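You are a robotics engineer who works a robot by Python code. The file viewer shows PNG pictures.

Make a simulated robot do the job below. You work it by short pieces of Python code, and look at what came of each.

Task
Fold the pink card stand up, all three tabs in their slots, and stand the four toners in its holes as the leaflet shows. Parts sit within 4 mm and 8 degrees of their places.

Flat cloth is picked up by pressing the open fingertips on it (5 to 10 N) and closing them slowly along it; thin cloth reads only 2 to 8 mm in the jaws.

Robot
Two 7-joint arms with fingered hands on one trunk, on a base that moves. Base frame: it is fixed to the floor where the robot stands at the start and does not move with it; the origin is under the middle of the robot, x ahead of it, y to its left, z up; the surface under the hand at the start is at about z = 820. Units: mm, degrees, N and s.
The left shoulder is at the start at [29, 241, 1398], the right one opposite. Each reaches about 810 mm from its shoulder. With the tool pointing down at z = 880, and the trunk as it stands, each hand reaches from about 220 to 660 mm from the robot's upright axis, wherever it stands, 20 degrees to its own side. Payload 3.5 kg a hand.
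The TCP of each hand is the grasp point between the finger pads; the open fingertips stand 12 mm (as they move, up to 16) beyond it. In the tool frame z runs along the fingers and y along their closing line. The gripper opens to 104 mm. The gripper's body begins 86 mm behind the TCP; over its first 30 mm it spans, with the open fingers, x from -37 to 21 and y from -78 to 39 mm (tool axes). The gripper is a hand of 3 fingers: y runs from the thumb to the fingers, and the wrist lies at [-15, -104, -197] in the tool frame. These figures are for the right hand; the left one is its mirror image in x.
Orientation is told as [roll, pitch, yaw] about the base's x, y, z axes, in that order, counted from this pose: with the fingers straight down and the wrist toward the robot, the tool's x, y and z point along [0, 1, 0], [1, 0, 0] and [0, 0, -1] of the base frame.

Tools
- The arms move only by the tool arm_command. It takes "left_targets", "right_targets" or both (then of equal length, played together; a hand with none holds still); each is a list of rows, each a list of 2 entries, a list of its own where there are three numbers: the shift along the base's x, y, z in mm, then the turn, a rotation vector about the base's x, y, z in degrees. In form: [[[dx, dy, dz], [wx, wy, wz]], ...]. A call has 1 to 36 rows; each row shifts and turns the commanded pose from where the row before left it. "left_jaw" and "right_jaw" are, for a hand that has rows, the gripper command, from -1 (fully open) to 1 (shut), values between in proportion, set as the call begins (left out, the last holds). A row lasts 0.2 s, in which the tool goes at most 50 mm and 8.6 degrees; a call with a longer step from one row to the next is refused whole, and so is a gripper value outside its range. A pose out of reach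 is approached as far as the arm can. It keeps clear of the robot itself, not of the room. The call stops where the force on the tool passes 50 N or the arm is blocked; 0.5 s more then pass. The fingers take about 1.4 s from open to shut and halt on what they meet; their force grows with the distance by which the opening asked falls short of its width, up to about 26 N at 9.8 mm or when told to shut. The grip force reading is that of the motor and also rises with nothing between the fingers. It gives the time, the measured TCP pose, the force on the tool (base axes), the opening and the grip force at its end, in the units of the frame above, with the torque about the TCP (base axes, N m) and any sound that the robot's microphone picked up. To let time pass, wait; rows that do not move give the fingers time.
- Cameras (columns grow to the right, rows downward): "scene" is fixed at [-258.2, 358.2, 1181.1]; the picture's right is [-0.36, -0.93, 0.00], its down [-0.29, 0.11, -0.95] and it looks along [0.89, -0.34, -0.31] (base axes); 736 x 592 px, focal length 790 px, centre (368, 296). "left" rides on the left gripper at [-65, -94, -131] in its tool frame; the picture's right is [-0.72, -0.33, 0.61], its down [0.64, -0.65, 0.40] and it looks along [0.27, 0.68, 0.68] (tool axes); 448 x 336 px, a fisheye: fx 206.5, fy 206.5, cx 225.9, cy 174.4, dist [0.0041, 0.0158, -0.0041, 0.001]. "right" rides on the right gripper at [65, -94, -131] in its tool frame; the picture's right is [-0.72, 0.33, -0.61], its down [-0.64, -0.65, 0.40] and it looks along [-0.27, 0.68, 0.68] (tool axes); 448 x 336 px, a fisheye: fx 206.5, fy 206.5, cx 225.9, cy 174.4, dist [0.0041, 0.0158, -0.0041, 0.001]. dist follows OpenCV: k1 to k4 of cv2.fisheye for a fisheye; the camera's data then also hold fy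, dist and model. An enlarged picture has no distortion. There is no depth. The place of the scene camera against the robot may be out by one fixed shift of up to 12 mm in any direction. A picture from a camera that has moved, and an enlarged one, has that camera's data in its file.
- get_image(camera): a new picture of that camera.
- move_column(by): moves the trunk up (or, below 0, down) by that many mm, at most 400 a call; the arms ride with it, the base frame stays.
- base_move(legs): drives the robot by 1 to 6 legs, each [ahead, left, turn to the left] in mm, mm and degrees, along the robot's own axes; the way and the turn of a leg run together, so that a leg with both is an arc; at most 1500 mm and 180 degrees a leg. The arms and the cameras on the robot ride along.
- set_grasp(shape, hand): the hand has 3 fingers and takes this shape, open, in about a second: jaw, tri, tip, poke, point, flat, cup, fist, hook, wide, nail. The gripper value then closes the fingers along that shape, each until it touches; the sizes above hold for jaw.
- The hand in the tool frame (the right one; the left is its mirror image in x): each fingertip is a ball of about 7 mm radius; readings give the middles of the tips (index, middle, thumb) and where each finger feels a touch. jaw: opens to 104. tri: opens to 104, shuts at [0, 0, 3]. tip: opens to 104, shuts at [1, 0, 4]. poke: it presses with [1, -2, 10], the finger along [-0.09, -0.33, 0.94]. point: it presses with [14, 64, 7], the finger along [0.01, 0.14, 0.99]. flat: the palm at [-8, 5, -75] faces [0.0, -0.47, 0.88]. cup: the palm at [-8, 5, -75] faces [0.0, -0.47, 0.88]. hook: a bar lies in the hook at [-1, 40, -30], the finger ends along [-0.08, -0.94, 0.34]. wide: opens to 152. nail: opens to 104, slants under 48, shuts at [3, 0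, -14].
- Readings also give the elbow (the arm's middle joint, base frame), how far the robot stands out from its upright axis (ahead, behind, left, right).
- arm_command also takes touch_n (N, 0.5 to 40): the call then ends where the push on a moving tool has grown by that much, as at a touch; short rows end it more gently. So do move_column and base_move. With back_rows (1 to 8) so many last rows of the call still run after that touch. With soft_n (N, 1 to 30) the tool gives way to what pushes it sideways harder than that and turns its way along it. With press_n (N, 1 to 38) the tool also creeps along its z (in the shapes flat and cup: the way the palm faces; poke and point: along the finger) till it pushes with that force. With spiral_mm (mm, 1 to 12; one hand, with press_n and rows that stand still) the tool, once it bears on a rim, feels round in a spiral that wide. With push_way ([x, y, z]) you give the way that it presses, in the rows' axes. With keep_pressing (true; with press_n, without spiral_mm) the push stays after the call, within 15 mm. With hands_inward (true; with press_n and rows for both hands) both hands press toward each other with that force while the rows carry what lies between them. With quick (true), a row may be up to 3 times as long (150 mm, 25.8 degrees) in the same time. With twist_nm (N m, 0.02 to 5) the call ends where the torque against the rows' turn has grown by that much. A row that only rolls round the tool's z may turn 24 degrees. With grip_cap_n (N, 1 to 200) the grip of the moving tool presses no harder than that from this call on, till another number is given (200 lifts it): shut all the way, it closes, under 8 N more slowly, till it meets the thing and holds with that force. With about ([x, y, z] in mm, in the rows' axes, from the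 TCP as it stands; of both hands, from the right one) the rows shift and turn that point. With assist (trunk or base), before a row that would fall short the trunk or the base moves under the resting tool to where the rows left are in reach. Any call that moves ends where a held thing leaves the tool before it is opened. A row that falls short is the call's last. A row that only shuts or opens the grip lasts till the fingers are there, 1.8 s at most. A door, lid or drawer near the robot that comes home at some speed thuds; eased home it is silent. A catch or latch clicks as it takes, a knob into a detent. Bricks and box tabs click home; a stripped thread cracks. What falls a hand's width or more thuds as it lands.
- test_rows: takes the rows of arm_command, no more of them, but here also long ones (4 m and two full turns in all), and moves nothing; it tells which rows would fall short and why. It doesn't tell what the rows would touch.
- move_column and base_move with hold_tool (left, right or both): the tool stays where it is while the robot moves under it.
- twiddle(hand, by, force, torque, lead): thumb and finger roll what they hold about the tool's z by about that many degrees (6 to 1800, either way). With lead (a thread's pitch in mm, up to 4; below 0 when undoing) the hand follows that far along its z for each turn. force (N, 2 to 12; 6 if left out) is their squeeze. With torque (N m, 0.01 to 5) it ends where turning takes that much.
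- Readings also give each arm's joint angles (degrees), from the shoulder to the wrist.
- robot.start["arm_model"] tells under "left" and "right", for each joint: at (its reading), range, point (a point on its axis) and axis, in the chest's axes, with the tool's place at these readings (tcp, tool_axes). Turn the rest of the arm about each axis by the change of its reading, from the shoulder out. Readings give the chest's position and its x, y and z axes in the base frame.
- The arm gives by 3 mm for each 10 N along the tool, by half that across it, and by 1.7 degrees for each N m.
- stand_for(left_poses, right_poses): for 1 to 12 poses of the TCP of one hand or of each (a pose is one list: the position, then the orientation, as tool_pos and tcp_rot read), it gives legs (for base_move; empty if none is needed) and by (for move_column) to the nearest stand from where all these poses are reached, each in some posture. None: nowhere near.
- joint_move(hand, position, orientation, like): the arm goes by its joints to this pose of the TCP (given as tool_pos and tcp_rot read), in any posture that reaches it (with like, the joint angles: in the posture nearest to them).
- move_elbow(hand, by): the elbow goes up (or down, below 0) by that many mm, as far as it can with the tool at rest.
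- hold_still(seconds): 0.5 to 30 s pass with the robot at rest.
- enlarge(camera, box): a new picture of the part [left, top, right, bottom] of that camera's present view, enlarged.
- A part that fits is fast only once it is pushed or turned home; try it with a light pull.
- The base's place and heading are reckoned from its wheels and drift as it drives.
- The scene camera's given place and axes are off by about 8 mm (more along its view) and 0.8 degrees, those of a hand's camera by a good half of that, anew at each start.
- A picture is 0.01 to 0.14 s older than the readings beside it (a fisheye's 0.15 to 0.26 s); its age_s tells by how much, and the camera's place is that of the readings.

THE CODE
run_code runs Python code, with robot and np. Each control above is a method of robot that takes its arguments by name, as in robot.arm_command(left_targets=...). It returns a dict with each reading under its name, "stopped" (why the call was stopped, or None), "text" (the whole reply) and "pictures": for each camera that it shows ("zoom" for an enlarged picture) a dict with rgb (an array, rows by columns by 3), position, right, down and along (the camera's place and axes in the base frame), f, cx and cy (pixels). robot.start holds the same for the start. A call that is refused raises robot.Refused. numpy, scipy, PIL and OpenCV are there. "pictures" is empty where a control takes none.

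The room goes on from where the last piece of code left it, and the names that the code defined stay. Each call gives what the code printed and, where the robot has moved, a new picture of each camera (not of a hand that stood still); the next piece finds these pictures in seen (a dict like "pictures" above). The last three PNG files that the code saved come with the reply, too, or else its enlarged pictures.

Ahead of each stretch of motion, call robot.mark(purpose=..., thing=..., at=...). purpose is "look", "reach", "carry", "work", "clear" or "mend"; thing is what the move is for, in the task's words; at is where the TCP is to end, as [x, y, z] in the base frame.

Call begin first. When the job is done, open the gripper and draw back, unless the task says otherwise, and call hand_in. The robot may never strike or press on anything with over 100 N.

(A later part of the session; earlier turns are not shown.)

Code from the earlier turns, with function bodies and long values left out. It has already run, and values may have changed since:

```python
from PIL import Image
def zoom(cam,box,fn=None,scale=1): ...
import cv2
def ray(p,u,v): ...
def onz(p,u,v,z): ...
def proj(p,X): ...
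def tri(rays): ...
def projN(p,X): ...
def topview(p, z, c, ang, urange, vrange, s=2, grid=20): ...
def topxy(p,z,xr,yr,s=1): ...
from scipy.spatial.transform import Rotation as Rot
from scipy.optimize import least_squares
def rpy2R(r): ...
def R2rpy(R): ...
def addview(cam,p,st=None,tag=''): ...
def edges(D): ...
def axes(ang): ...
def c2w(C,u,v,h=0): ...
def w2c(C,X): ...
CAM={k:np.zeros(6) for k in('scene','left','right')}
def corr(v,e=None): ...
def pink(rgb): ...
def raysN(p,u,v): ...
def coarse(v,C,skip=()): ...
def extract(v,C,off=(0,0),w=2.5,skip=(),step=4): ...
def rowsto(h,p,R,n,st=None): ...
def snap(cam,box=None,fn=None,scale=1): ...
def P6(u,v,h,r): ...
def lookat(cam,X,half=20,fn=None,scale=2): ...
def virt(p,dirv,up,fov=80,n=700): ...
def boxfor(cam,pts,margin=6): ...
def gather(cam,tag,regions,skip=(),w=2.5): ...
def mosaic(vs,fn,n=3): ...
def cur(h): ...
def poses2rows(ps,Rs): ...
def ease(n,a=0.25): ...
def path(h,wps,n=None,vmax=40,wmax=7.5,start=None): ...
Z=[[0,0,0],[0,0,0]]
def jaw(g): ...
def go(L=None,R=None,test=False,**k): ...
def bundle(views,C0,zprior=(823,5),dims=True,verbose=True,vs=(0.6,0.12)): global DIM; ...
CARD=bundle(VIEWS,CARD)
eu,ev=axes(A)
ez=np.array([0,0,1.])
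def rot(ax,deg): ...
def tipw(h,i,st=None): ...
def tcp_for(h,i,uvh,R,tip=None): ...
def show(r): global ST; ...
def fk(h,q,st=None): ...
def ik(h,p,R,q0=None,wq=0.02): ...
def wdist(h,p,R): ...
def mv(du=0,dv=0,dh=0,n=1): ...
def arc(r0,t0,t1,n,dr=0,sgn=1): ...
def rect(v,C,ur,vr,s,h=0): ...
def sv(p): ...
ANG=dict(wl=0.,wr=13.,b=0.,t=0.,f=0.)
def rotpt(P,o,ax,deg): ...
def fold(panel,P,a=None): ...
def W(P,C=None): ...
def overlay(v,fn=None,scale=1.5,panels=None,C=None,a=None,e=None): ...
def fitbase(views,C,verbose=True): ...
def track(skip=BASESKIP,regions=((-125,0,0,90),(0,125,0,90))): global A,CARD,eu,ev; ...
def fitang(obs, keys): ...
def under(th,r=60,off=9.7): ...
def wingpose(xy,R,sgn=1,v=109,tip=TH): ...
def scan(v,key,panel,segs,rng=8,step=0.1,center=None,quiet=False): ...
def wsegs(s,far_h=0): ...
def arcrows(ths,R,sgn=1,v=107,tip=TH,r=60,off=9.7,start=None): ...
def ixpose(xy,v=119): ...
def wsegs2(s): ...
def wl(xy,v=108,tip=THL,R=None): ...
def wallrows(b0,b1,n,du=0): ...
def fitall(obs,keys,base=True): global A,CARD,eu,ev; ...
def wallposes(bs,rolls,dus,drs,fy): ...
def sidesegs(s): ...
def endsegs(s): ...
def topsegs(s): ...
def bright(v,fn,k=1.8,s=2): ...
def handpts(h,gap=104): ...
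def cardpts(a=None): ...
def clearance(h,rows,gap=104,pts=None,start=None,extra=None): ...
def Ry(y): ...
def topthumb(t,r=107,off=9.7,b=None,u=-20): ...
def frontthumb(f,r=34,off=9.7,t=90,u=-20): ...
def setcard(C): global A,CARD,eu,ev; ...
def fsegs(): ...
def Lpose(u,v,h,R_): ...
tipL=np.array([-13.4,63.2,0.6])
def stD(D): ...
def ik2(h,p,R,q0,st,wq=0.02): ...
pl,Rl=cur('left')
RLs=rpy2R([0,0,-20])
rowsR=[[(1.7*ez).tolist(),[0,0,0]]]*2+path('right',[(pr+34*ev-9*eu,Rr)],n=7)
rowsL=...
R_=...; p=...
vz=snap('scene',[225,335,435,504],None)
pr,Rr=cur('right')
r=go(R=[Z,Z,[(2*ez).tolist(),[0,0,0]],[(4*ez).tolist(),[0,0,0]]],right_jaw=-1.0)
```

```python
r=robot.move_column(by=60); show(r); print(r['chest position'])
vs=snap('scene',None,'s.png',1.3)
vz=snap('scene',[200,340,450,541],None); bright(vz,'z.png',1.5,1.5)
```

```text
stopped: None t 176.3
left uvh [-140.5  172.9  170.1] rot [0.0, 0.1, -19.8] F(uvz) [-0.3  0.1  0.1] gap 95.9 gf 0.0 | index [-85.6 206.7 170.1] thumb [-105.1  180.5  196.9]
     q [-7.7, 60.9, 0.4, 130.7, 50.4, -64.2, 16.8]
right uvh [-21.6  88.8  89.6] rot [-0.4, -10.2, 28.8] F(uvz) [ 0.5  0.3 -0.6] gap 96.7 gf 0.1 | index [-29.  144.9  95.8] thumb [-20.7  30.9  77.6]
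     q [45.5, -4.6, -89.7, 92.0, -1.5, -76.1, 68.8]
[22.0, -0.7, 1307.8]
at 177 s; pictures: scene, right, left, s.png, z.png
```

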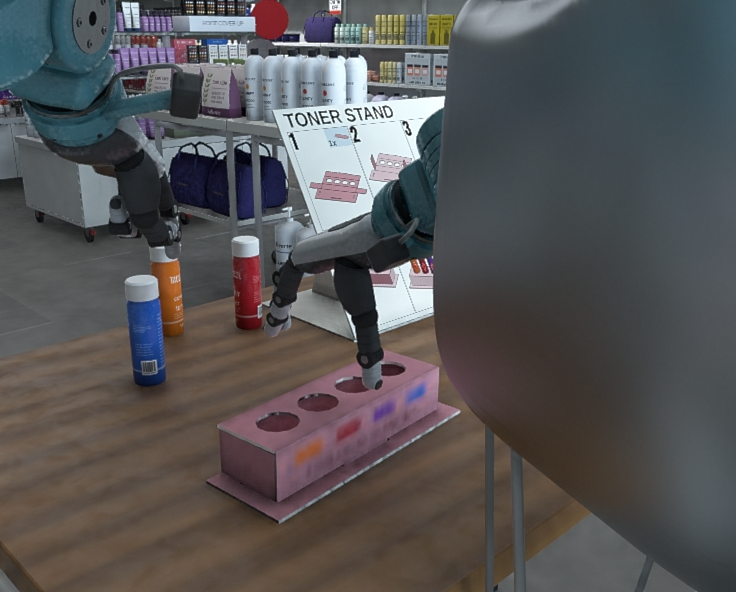

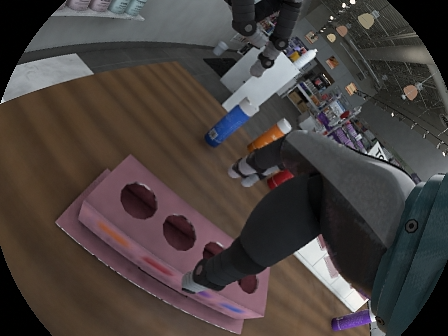

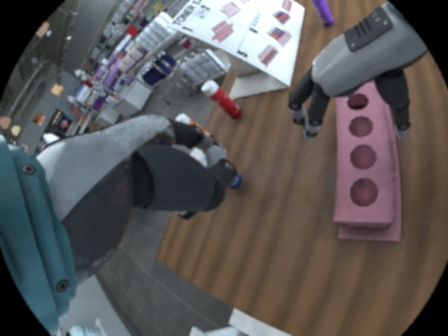

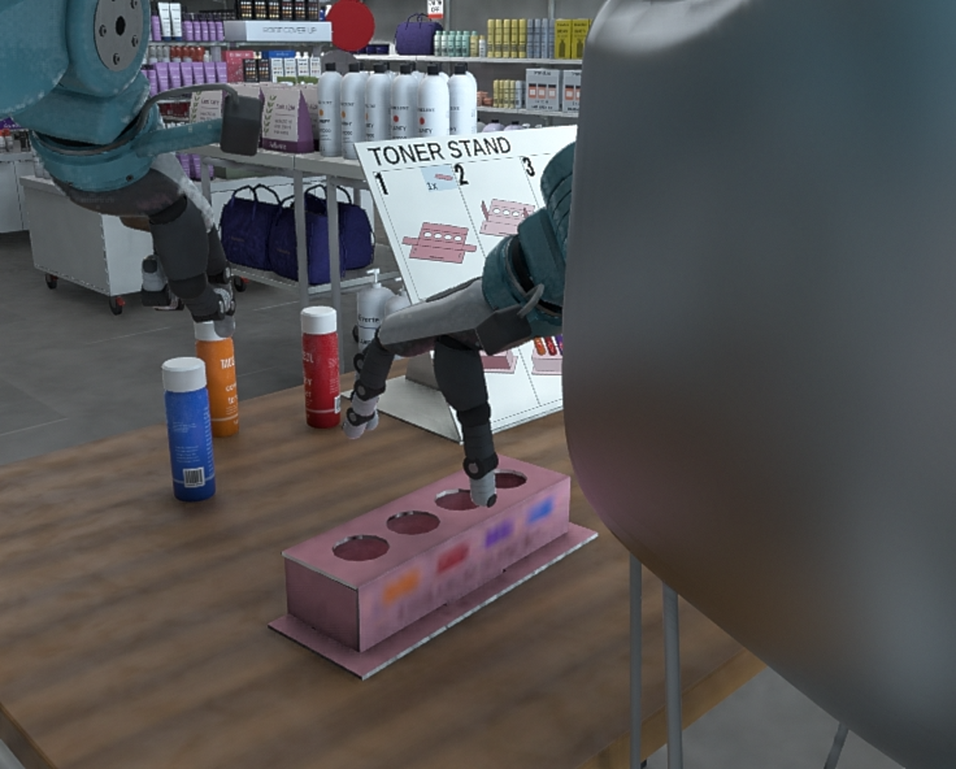

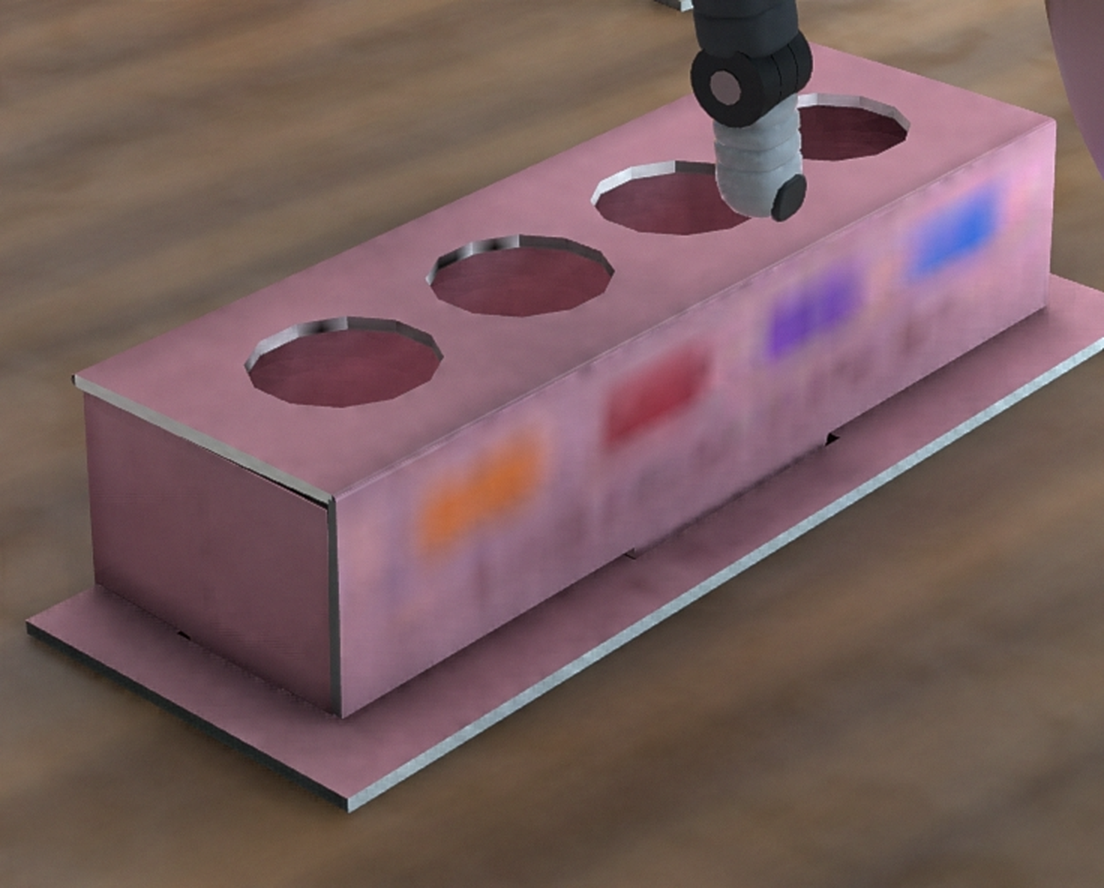

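```python
vzs=vz
ANG.update(t=90.25,f=89.3)
fitall([(vz,1.5,'base',(-123.5,0,0),(349,799)),(vz,1.5,'base',(-123.5,88.3,0),(27,623)),
        (vz,1.5,'t',(-108.5,134.5,-3),(77,374)),(vz,1.5,'t',(-108.5,204.5,-3),(331,496)),(vz,1.5,'t',(108.5,204.5,-3),(1051,116)),
        (vz,1.5,'f',(-108.5,249.5,-3),(342,717)),(vz,1.5,'f',(108.5,249.5,-3),(1046,306))],['t','f'])
overlay(vz,'o.png',1.5,panels=['base','f','t'])
vr=snap('right',[40,130,300,336],None); overlay(vr,'r.png',2.2,panels=['base','f','t'])
vl=snap('left',[290,60,440,260],None); overlay(vl,'l.png',2.0,panels=['base','f','t'])
print(CAM)
```

```text
[307.29, 132.07, 823.08, 28.66] {'wl': 88.66, 'wr': 90.3, 'b': 89.75, 't': 89.67, 'f': 92.56} res px [ 2.   0.7  1.  -1.8 -1.9 -0.2  0.1 -3.3  0.9 -0.4 -1.7  4.2 -0.4 -0.3]
{'scene': array([-3.3,  4.9, -1. ,  0.1,  0.4,  0.1]), 'left': array([ 5.8, -1.3,  2.4,  0.4, -0.2, -0.4]), 'right': array([ 3. ,  2.5, -2.6,  0.4, -0.4,  0.1])}
at 180 s; pictures: o.png, r.png, l.png
```

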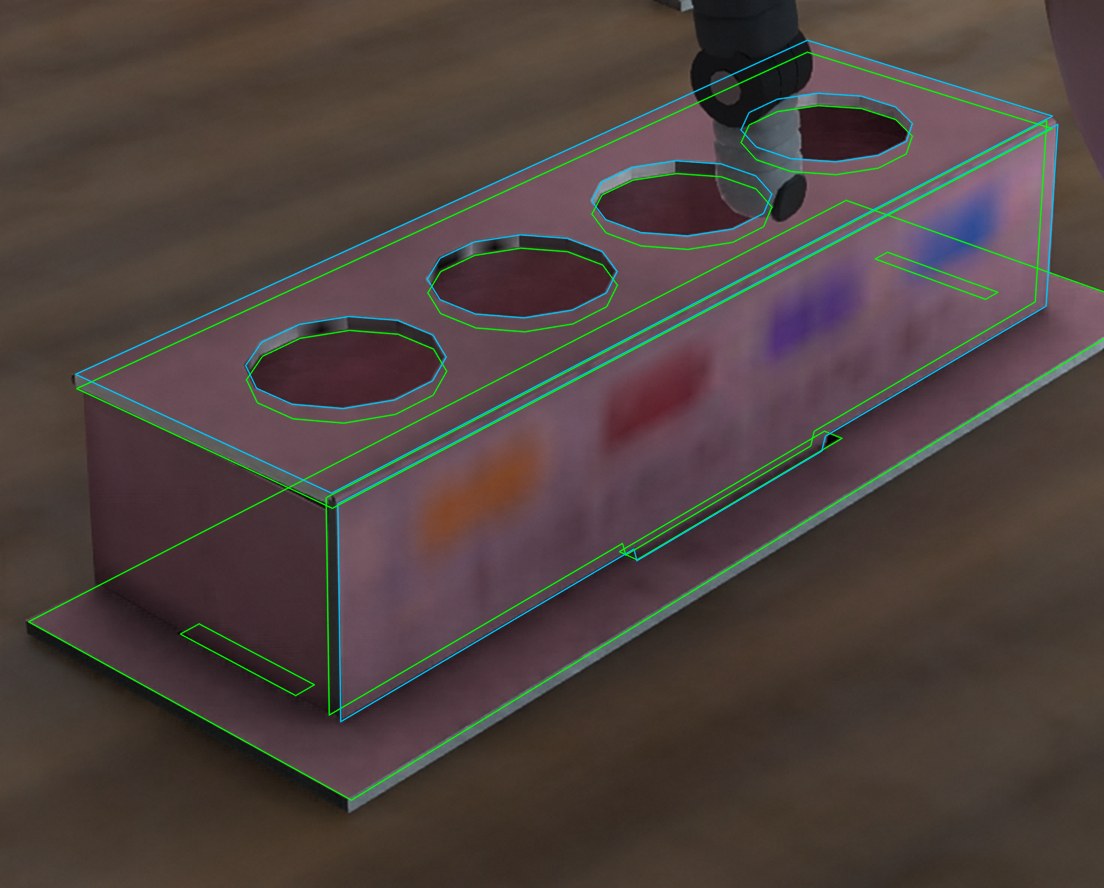

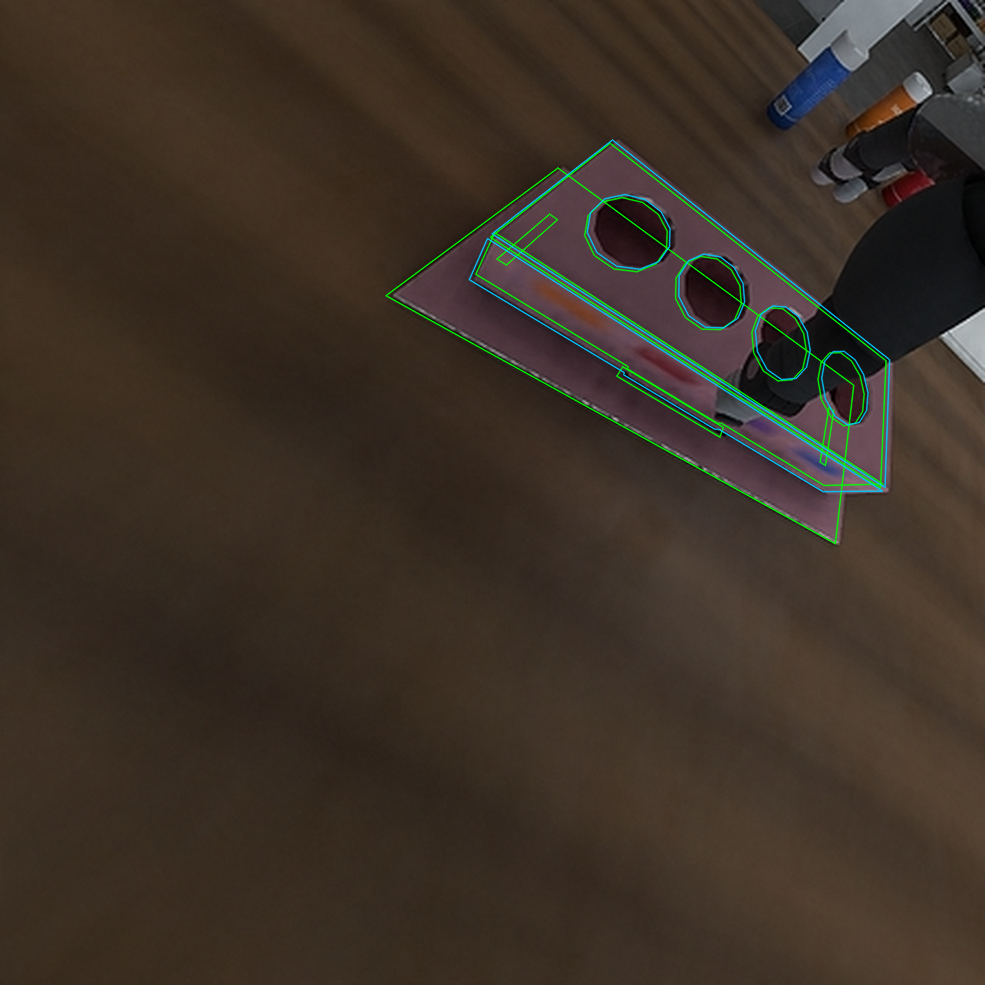

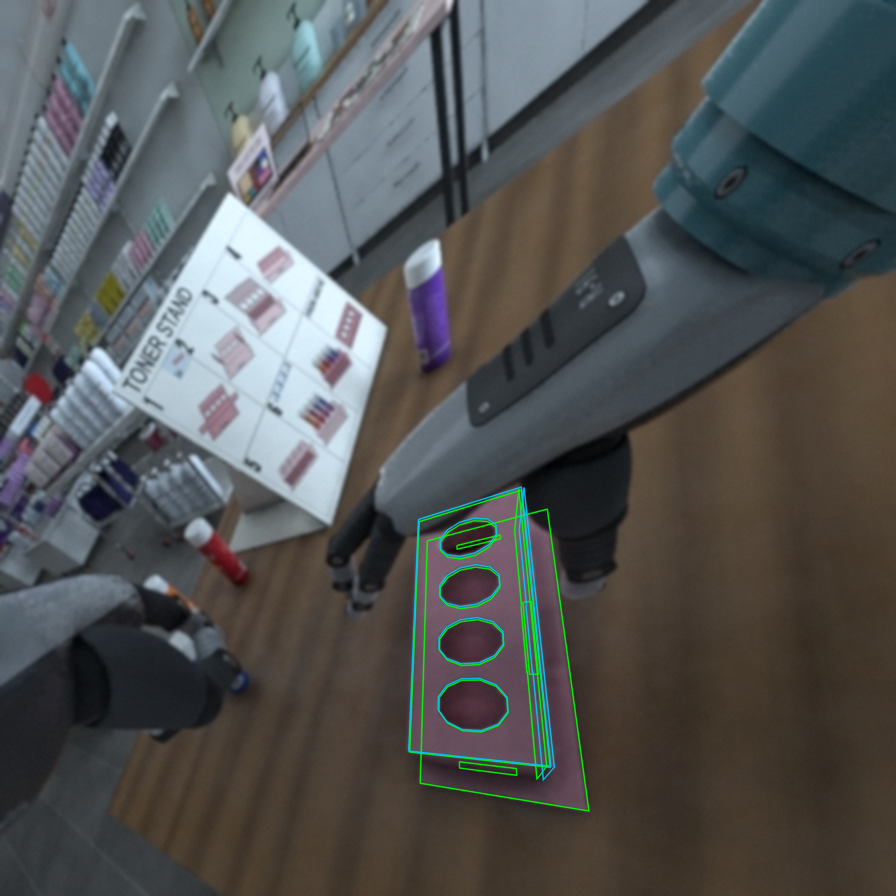

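```python
vt=snap('scene',[100,228,300,389],None); bright(vt,'a.png',1.3,1.5)
vtab=snap('scene',[325,435,405,499],None); bright(vtab,'b.png',1.8,1.5)
vrt=snap('right',[200,90,300,190],None); bright(vrt,'c.png',1.3,2)
```

```text
at 184 s; pictures: a.png, b.png, c.png
```

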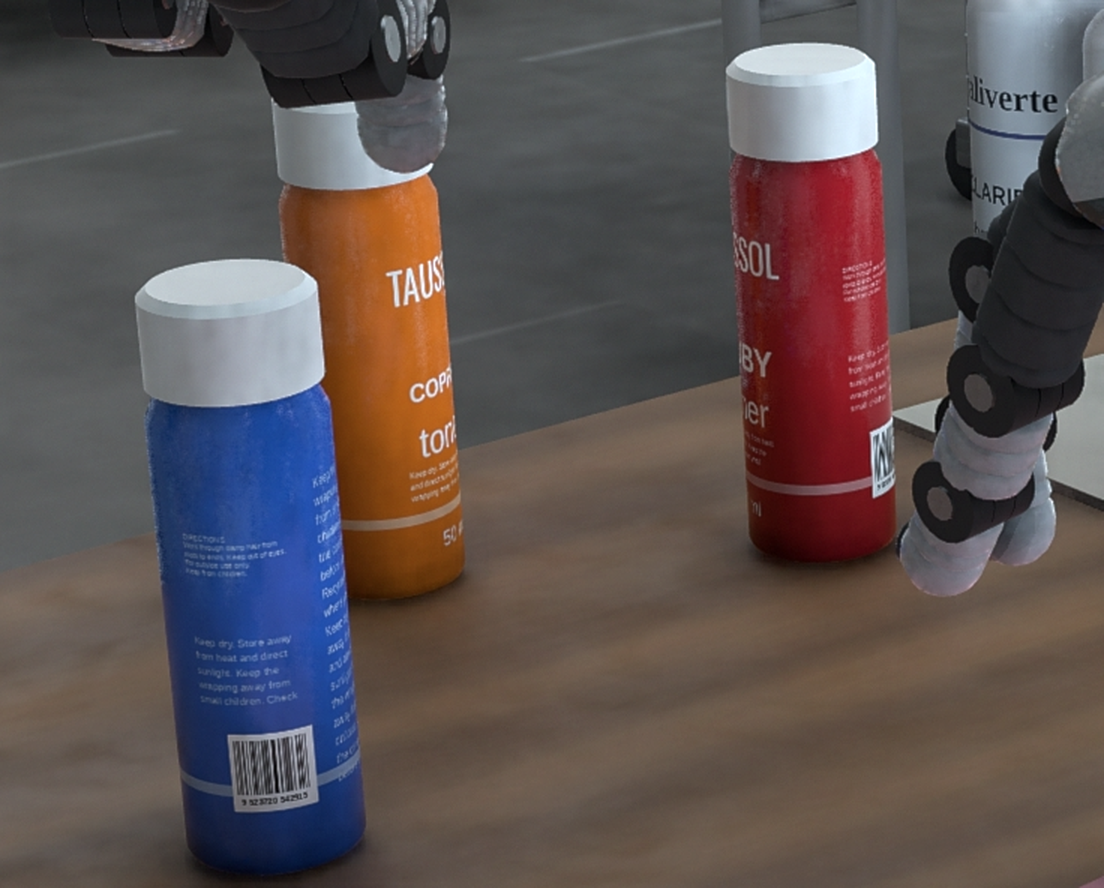

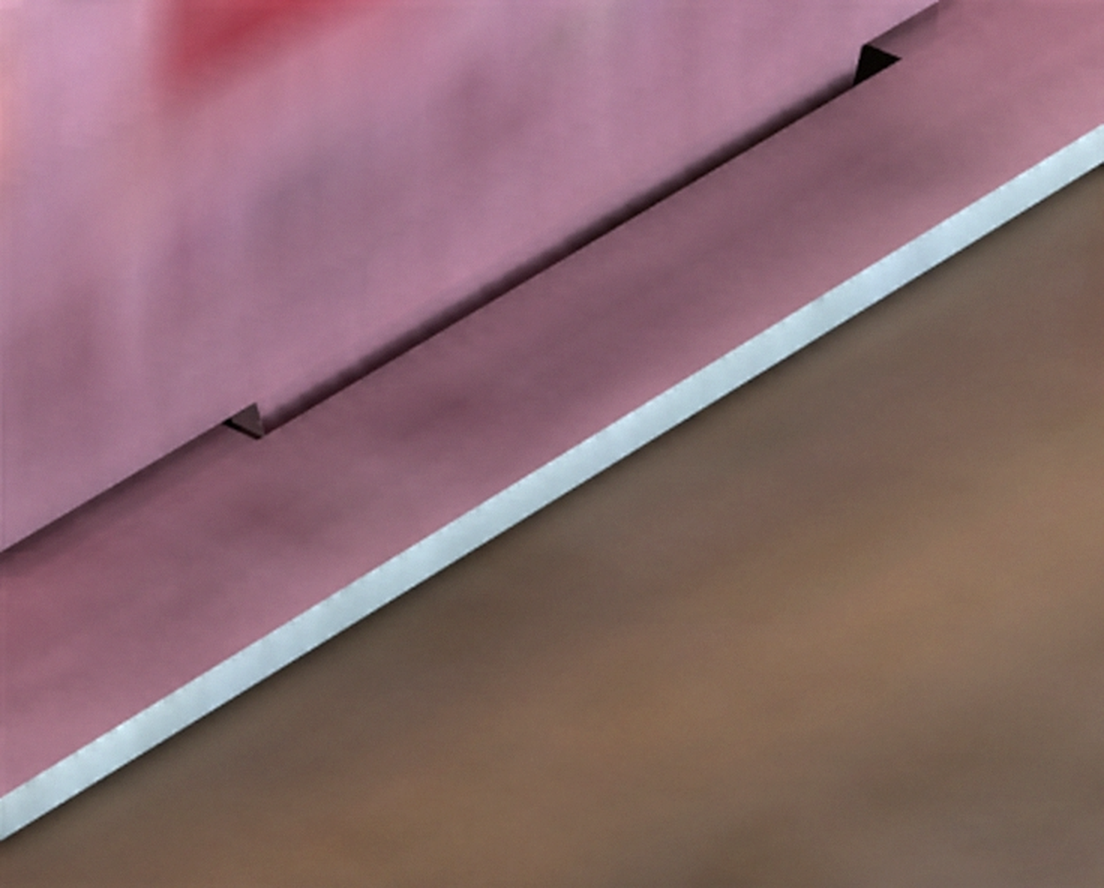

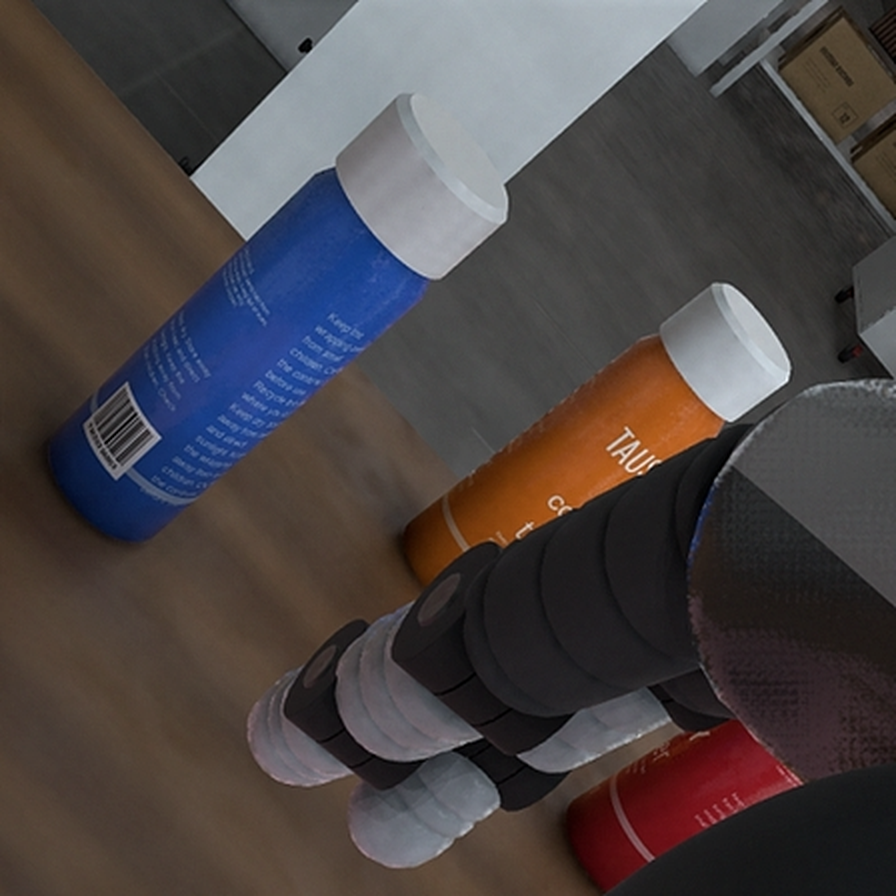

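```python
from scipy.ndimage import map_coordinates, gaussian_filter
TD=dict(r=17.2,rc=17.0,H=118.,c0=99.5,ch=2.0)
def cylpts(p,B,a,D,parts=('body','cap','top','capb','bot'),srange=(6,90)):
    # returns 3D outline points and a second point just outside each (for the normal)
    a=a/np.linalg.norm(a); o=np.array(p['position']); d=o-B; dp=d-a*(d@a); L=np.linalg.norm(dp); e1=dp/L; e2=np.cross(a,e1)
    P=[];N=[]
    def side(r,ss):
        c=r/L; s_=np.sqrt(1-c*c)
        for sg in(1,-1):
            n=c*e1+sg*s_*e2
            for s in ss: P.append(B+a*s+r*n); N.append(('t',a))
    def ring(r,s,angs):
        for t in np.radians(angs):
            n=np.cos(t)*e1+np.sin(t)*e2; P.append(B+a*s+r*n); N.append(('t',np.cross(a,n)))
    if 'body' in parts: side(D['r'],np.linspace(*srange,14))
    if 'cap' in parts: side(D['rc'],np.linspace(D['c0']+2,D['H']-4,4))
    if 'top' in parts: ring(D['rc']-D['ch'],D['H'],np.linspace(135,225,9))
    if 'capb' in parts: ring(D['rc'],D['c0'],np.linspace(-60,60,9))
    if 'bot' in parts: ring(D['r']-1.2,0.6,np.linspace(-55,55,11))
    return np.array(P),np.array([n[1] for n in N])
def pxn(p,P,T):
    x,y=projN(p,P); x2,y2=projN(p,P+T*0.5); t=np.stack([x2-x,y2-y],1); t/=np.linalg.norm(t,axis=1)[:,None]
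    return np.stack([x,y],1),np.stack([-t[:,1],t[:,0]],1),t
def findedge(img,X,Nn,Tn,w):
    ss=np.arange(-w,w+.01,.25); out=[];st_=[]
    for x,n,t in zip(X,Nn,Tn):
        if not(w<x[0]<img.shape[1]-w and w<x[1]<img.shape[0]-w): out.append(0);st_.append(0);continue
        pr=0
        for k in(-2,-1,0,1,2):
            Q=x+ss[:,None]*n+k*t; pr=pr+np.stack([map_coordinates(img[...,c],[Q[:,1],Q[:,0]],order=1) for c in range(3)],1)
        g=np.linalg.norm(np.gradient(pr/5,axis=0),axis=1)*4; g2=g*np.exp(-(ss/w)**2*0.7); i=g2.argmax(); out.append(ss[i]); st_.append(g[i])
    return np.array(out),np.array(st_)
def fitcyl(views,B,a=ez,free=('x','y'),D=None,ws=(5,2.5,1.2),fn=None,thr=2.0):
    # views: (view, parts, srange, pixel mask function or None); ws in mm
    D=dict(D or TD); B=np.array(B,float); a=np.array(a,float)
    st={'x':B[0],'y':B[1],'z':B[2],'ax':a[0]/a[2],'ay':a[1]/a[2],**D}
    def un(x):
        s=dict(st); s.update(zip(free,x)); return np.array([s['x'],s['y'],s['z']]),np.array([s['ax'],s['ay'],1.]),s
    x=np.array([st[k] for k in free]); imgs=[gaussian_filter(np.sqrt(v[0]['rgb'].astype(float))*16,(0.8,0.8,0)) for v in views]
    for w in ws:
        obs=[]; B,a,s=un(x)
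        for (v,parts,sr,mask),img in zip(views,imgs):
            p=corr(v); k=p['f']/np.linalg.norm(B+a*60-p['position']); P,T=cylpts(p,B,a,s,parts,sr); X,Nn,Tn=pxn(p,P,T)
            o,g=findedge(img,X,Nn,Tn,max(2,w*k)); ok=g>thr
            if mask: ok&=np.array([mask(*q) for q in X])
            obs.append((p,parts,sr,X+o[:,None]*Nn,Nn,ok,k))
        def res(x):
            B,a,s=un(x); R_=[]
            for p,parts,sr,E,Nn,ok,k in obs:
                P,T=cylpts(p,B,a,s,parts,sr); X=np.stack(projN(p,P),1); R_.append((((X-E)*Nn).sum(1)/k)[ok])
            return np.concatenate(R_)
        so=least_squares(res,x,loss='cauchy',f_scale=0.3); x=so.x
    B,a,s=un(x); print('fit',{k:round(float(s[k]),3 if k[0]=='a' else 2) for k in free},'n',len(so.fun),'med res mm',round(float(np.median(np.abs(so.fun))),2))
    if fn:
        ims=[]
        for (v,parts,sr,mask),(p,_,_,E,Nn,ok,k) in zip(views,obs):
            sc=700/v['rgb'].shape[0]; im=np.array(Image.fromarray(np.clip(v['rgb']*1.3,0,255).astype(np.uint8)).resize((int(v['rgb'].shape[1]*sc),700),Image.LANCZOS))
            P,T=cylpts(p,B,a,s,parts,sr); X=np.stack(projN(p,P),1)
            for q,e,o in zip(X,E,ok):
                if o: cv2.circle(im,tuple(np.round((e+.5)*sc-.5).astype(int).tolist()),3,(255,255,0),1)
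                cv2.circle(im,tuple(np.round((q+.5)*sc-.5).astype(int).tolist()),1,(0,255,0),-1)
            ims.append(im)
        Image.fromarray(np.concatenate(ims,1)).save(fn)
    return B,a/np.linalg.norm(a),s
ALLP=('body','cap','top','capb','bot')
Bb,_,s=fitcyl([(vt,ALLP,(6,90),None),(vrt,ALLP,(6,90),None)],[550.8,297.7,820],free=('x','y','r','rc','H','c0'),fn='a.png')
```

```text
fit {'x': 547.03, 'y': 298.82, 'r': 16.61, 'rc': 16.2, 'H': 119.51, 'c0': 100.81} n 85 med res mm 0.07
at 184 s; pictures: a.png
```

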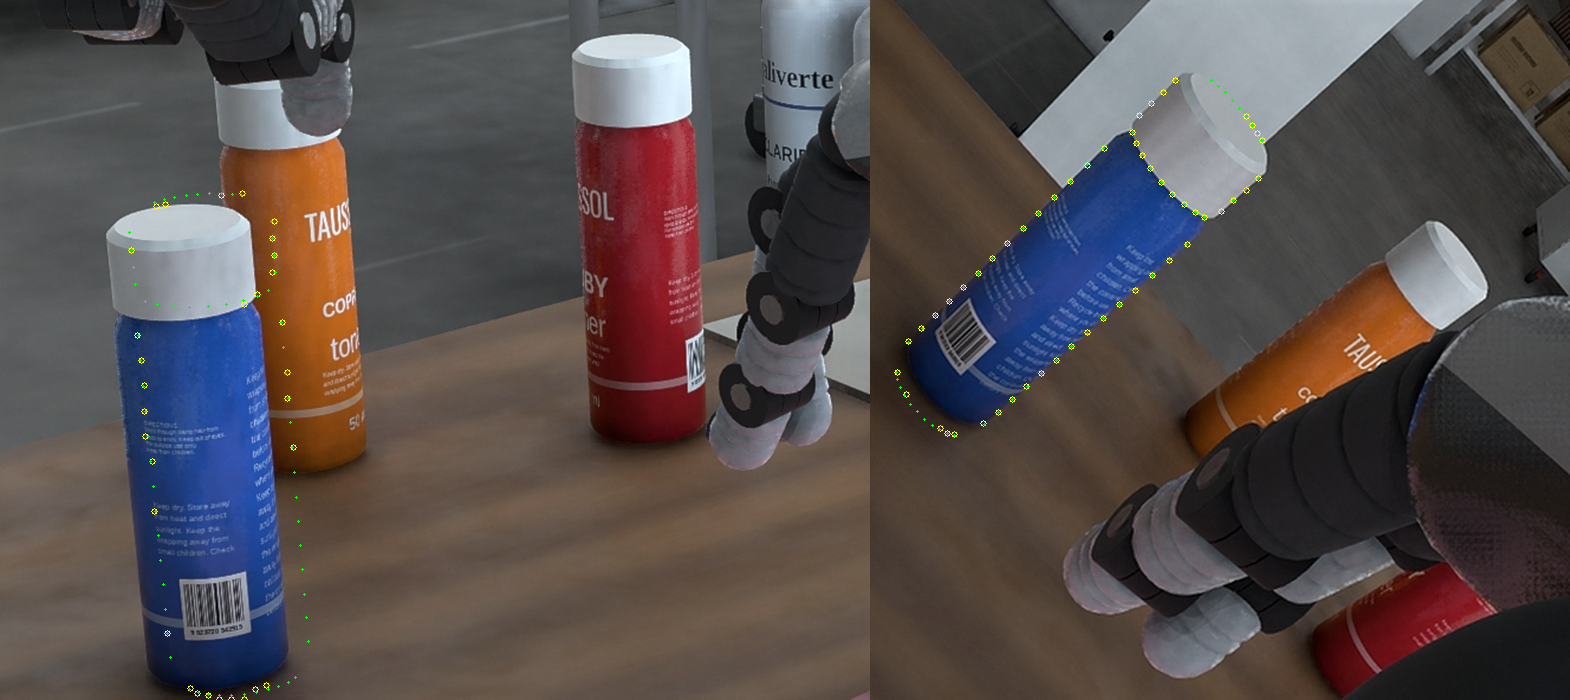

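```python
def pxu(x,y,s): return (x+.5)/s-.5,(y+.5)/s-.5
def initB(v,x,y,s,r=15.8,z=820.3):
    p=corr(v); X=onz(p,*pxu(x,y,s),z); d=X-p['position']; d[2]=0; X=X+d/np.linalg.norm(d)*r; X[2]=820; return X
B0=initB(vt,277,874,1.5); print(B0, initB(vt,823,562,1.5), initB(vt,388,600,1.5))
TD.update(r=16.7,rc=16.3,H=118,c0=99.3)
Bb,_,s=fitcyl([(vt,ALLP,(6,90),None)],B0,free=('x','y','r','rc','H','c0'),ws=(2.5,1.5,1),fn='a.png')
Br,_,s2=fitcyl([(vt,ALLP,(6,90),None)],initB(vt,823,562,1.5),free=('x','y','r','rc','H','c0'),ws=(2.5,1.5,1),fn='b.png')
TD.update({k:(s[k]+s2[k])/2 for k in('r','rc','H','c0')}); print(TD)
print('right cam alone'); fitcyl([(vrt,ALLP,(6,90),None)],[547,299,820],free=('x','y','z'),ws=(3,1.5,1),fn='c.png')
```

```text
[553.2 304.3 820. ] [680.8 166.1 820. ] [692.1 264.3 820. ]
fit {'x': 553.05, 'y': 303.5, 'r': 16.97, 'rc': 16.61, 'H': 115.44, 'c0': 96.23} n 65 med res mm 0.06
fit {'x': 680.46, 'y': 165.8, 'r': 16.95, 'rc': 16.67, 'H': 115.46, 'c0': 96.2} n 65 med res mm 0.06
{'r': np.float64(16.962472069254787), 'rc': np.float64(16.640645666773512), 'H': np.float64(115.44930590218203), 'c0': np.float64(96.21919625373975), 'ch': 2.0}
right cam alone
fit {'x': 557.72, 'y': 302.96, 'z': 817.32} n 52 med res mm 0.16
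at 184 s; pictures: a.png, b.png, c.png
```

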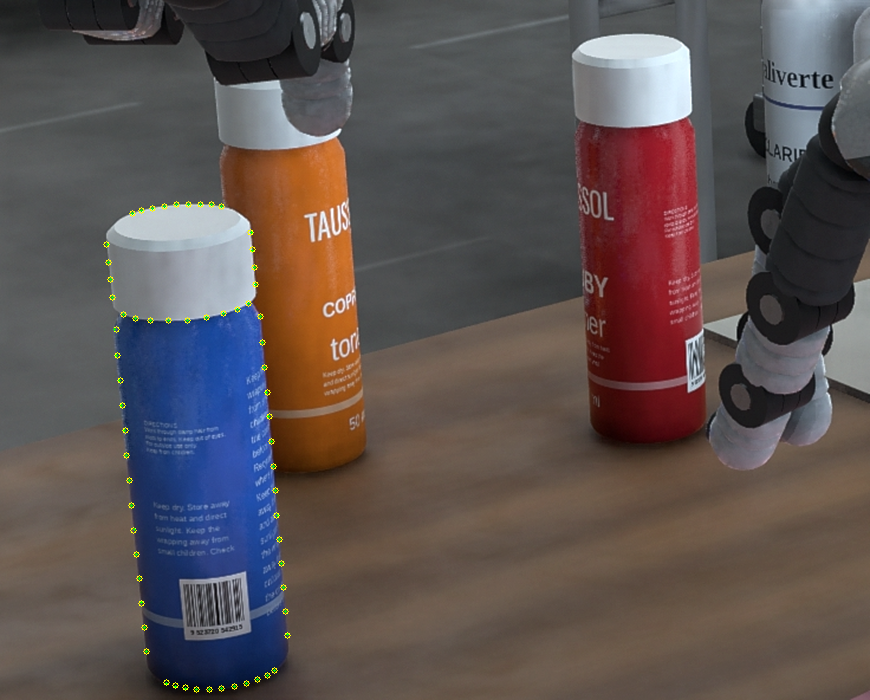

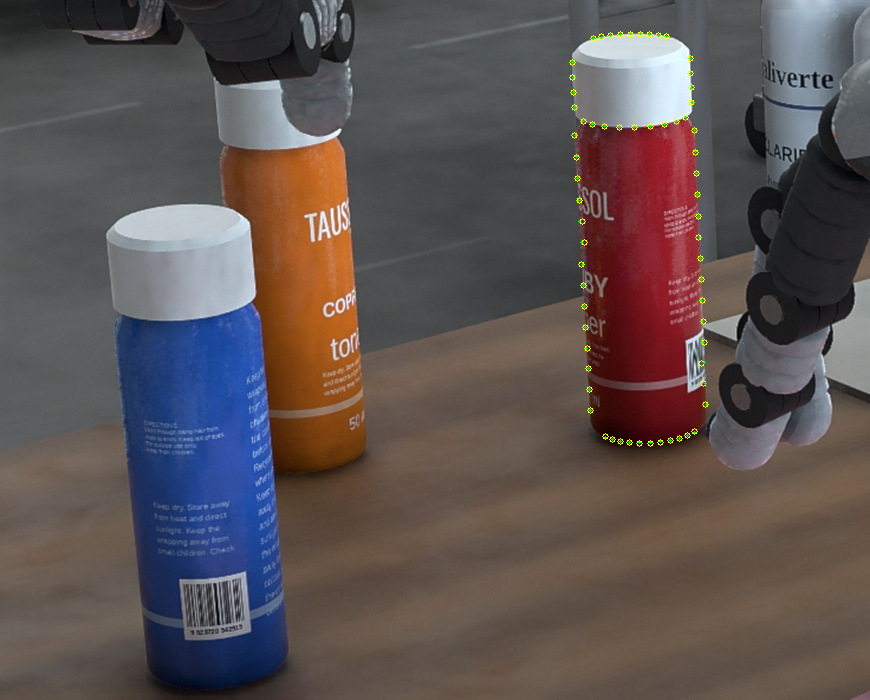

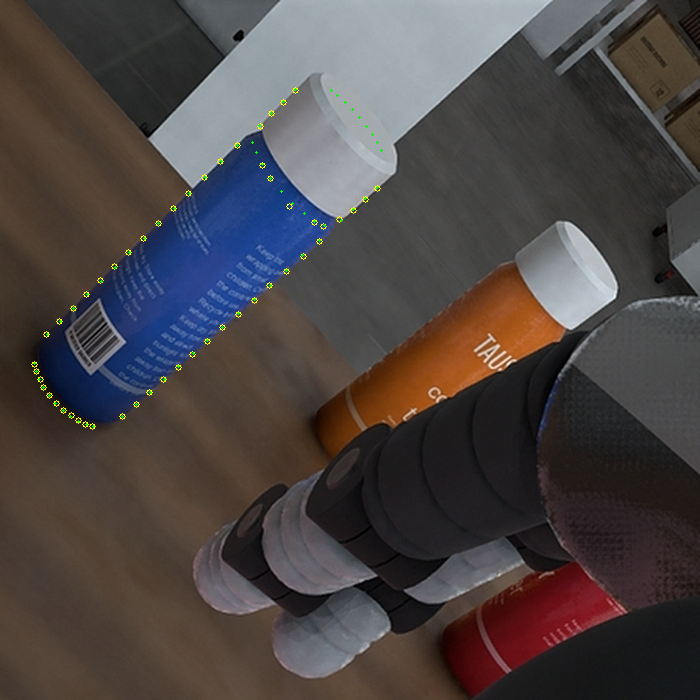

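```python
TD={k:float(v) for k,v in TD.items()}
print('right cam, blue'); fitcyl([(vrt,ALLP,(6,90),None)],[552,302,822.5],free=('x','y','z'),ws=(2,1.2,1),fn='c.png')
fitcyl([(vrt,ALLP,(6,90),None)],[552,302,822.5],free=('x','y','z','ax','ay'),ws=(2,1.2,1))
Bo,_,_=fitcyl([(vt,('body','cap','capb','bot'),(6,90),lambda x,y:(x*1.5>352 or (y*1.5<255 and x*1.5<352)) and not(y*1.5<175 and x*1.5>345) and y*1.5>105)],initB(vt,388,600,1.5),free=('x','y'),ws=(2.5,1.5,1),fn='a.png')
vp=snap('right',[320,290,400,336],None); bright(vp,'b.png',1.3,2)
```

```text
right cam, blue
fit {'x': 553.86, 'y': 301.46, 'z': 822.25} n 60 med res mm 0.04
fit {'x': 553.98, 'y': 301.67, 'z': 822.01, 'ax': 0.006, 'ay': -0.0} n 59 med res mm 0.02
fit {'x': 692.72, 'y': 263.4} n 36 med res mm 0.06
at 186 s; pictures: c.png, a.png, b.png
```

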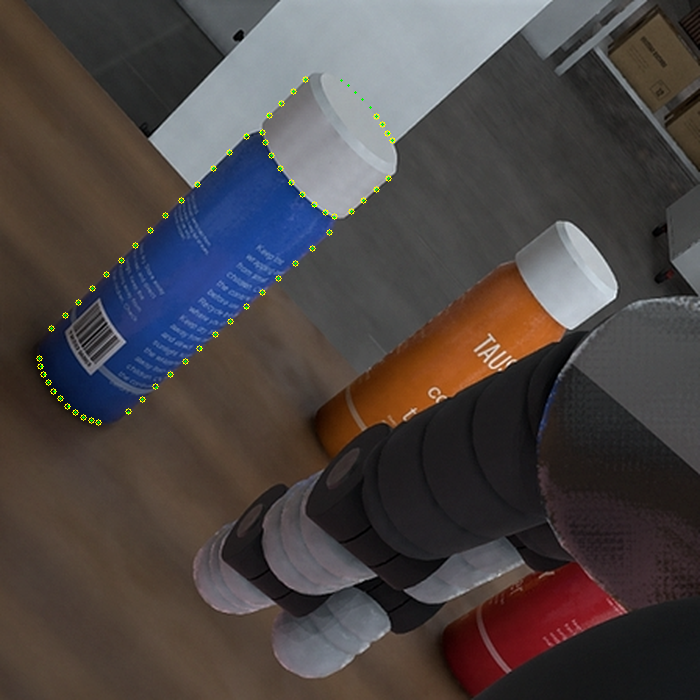

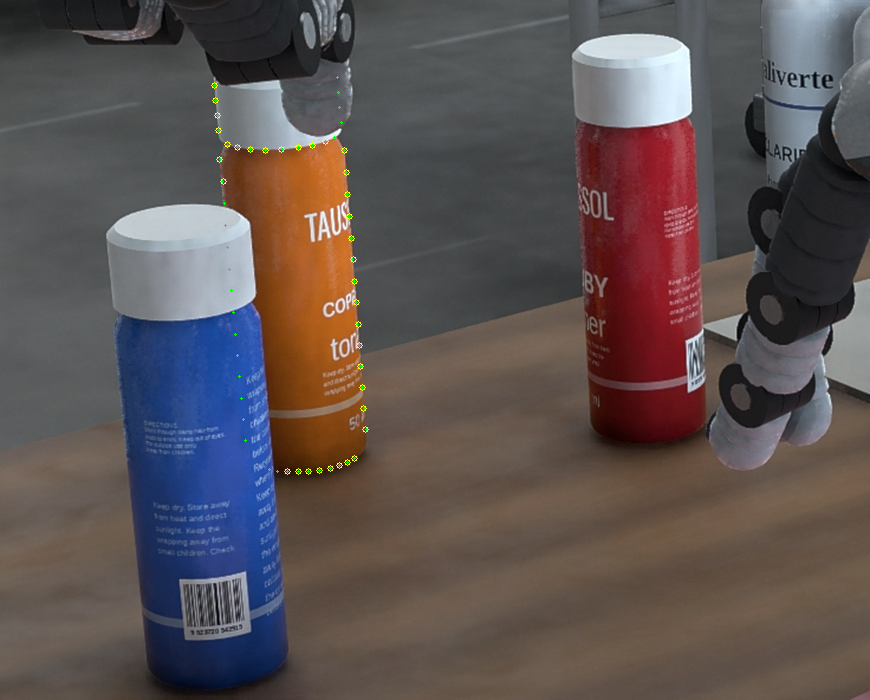

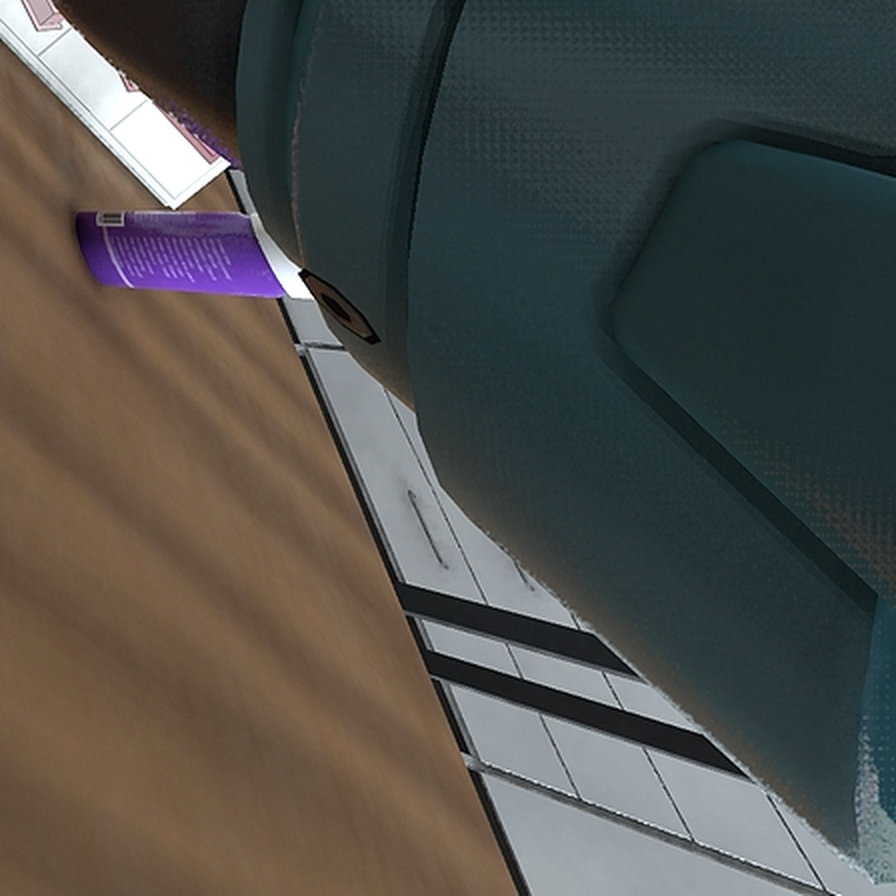

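```python
s0v=dict(robot.start['pictures']['scene']); s0v['cam']='scene'
print(initB(s0v,817,473,1.5),initB(vp,82,252,2),initB(vl,438,371,2))
def initray(v,x,y,s): return ray(corr(v),*pxu(x,y,s))
print('axis pts', tri([initray(vp,268,256,2),initray(vl,425,277,2)]))
vlp=snap('left',[305,0,345,32],None)
Bp,_,_=fitcyl([(vp,('body','bot'),(8,88),None),(s0v,('body','bot'),(4,22),None),(vl,('body','cap','bot'),(6,90),None)],initB(s0v,817,473,1.5),free=('x','y'),ws=(4,2.5,1.5),fn='a.png')
# leaflet corners
for nm,a_,b_ in (('low left',(533,512),(331,524)),('top left',(410,166),(121,385))):
    print(nm,tri([initray(s0v,*a_,1.5),initray(vl,*b_,2)]))
print('low right',onz(corr(vl),*pxu(386,328,2),822),onz(corr(vp),*pxu(176,208,2),822))
print('foot corner',onz(corr(s0v),*pxu(394,457,1.5),822))
```

```text
[ 592.9 -220.3  820. ] [ 595.4 -221.   820. ] [ 587.1 -207.9  820. ]
axis pts (array([ 587.2, -208.8,  916.4]), [1.4887479247934474, 1.4887479247935609])
fit {'x': 593.0, 'y': -215.93} n 125 med res mm 0.84
low left (array([575.8,  57.7, 823.7]), [1.5386839105546484, 1.538683910554715])
top left (array([ 644.9,  133. , 1090.2]), [2.3994602982669235, 2.399460298266989])
low right [ 742.5 -336.5  822. ] [ 757.2 -350.   822. ]
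foot corner [750.1 131.2 822. ]
at 188 s; pictures: none, as the robot has not moved
```

```python
r0=dict(robot.start['pictures']['right']); r0['cam']='right'; r0['tR']=rpy2R(robot.start['right_tcp_rot'])
l0=dict(robot.start['pictures']['left']); l0['cam']='left'; l0['tR']=rpy2R(robot.start['left_tcp_rot'])
bright(r0,'a.png',1,2.4); bright(l0,'b.png',1,2.4)
LL=np.array([578,57,823.]); ee=np.array([0.396,-0.918,0]); en=np.array([0.918,0.396,0])
o,d=initray(s0v,410,166,1.5); t=((LL-o)@ee)/(d@ee); print(o+t*d)
o,d=initray(vl,121,385,2); t=((LL-o)@ee)/(d@ee); print(o+t*d)
```

```text
[ 713.8  115.6 1086. ]
[ 699.9  109.6 1082.7]
at 188 s; pictures: a.png, b.png
```

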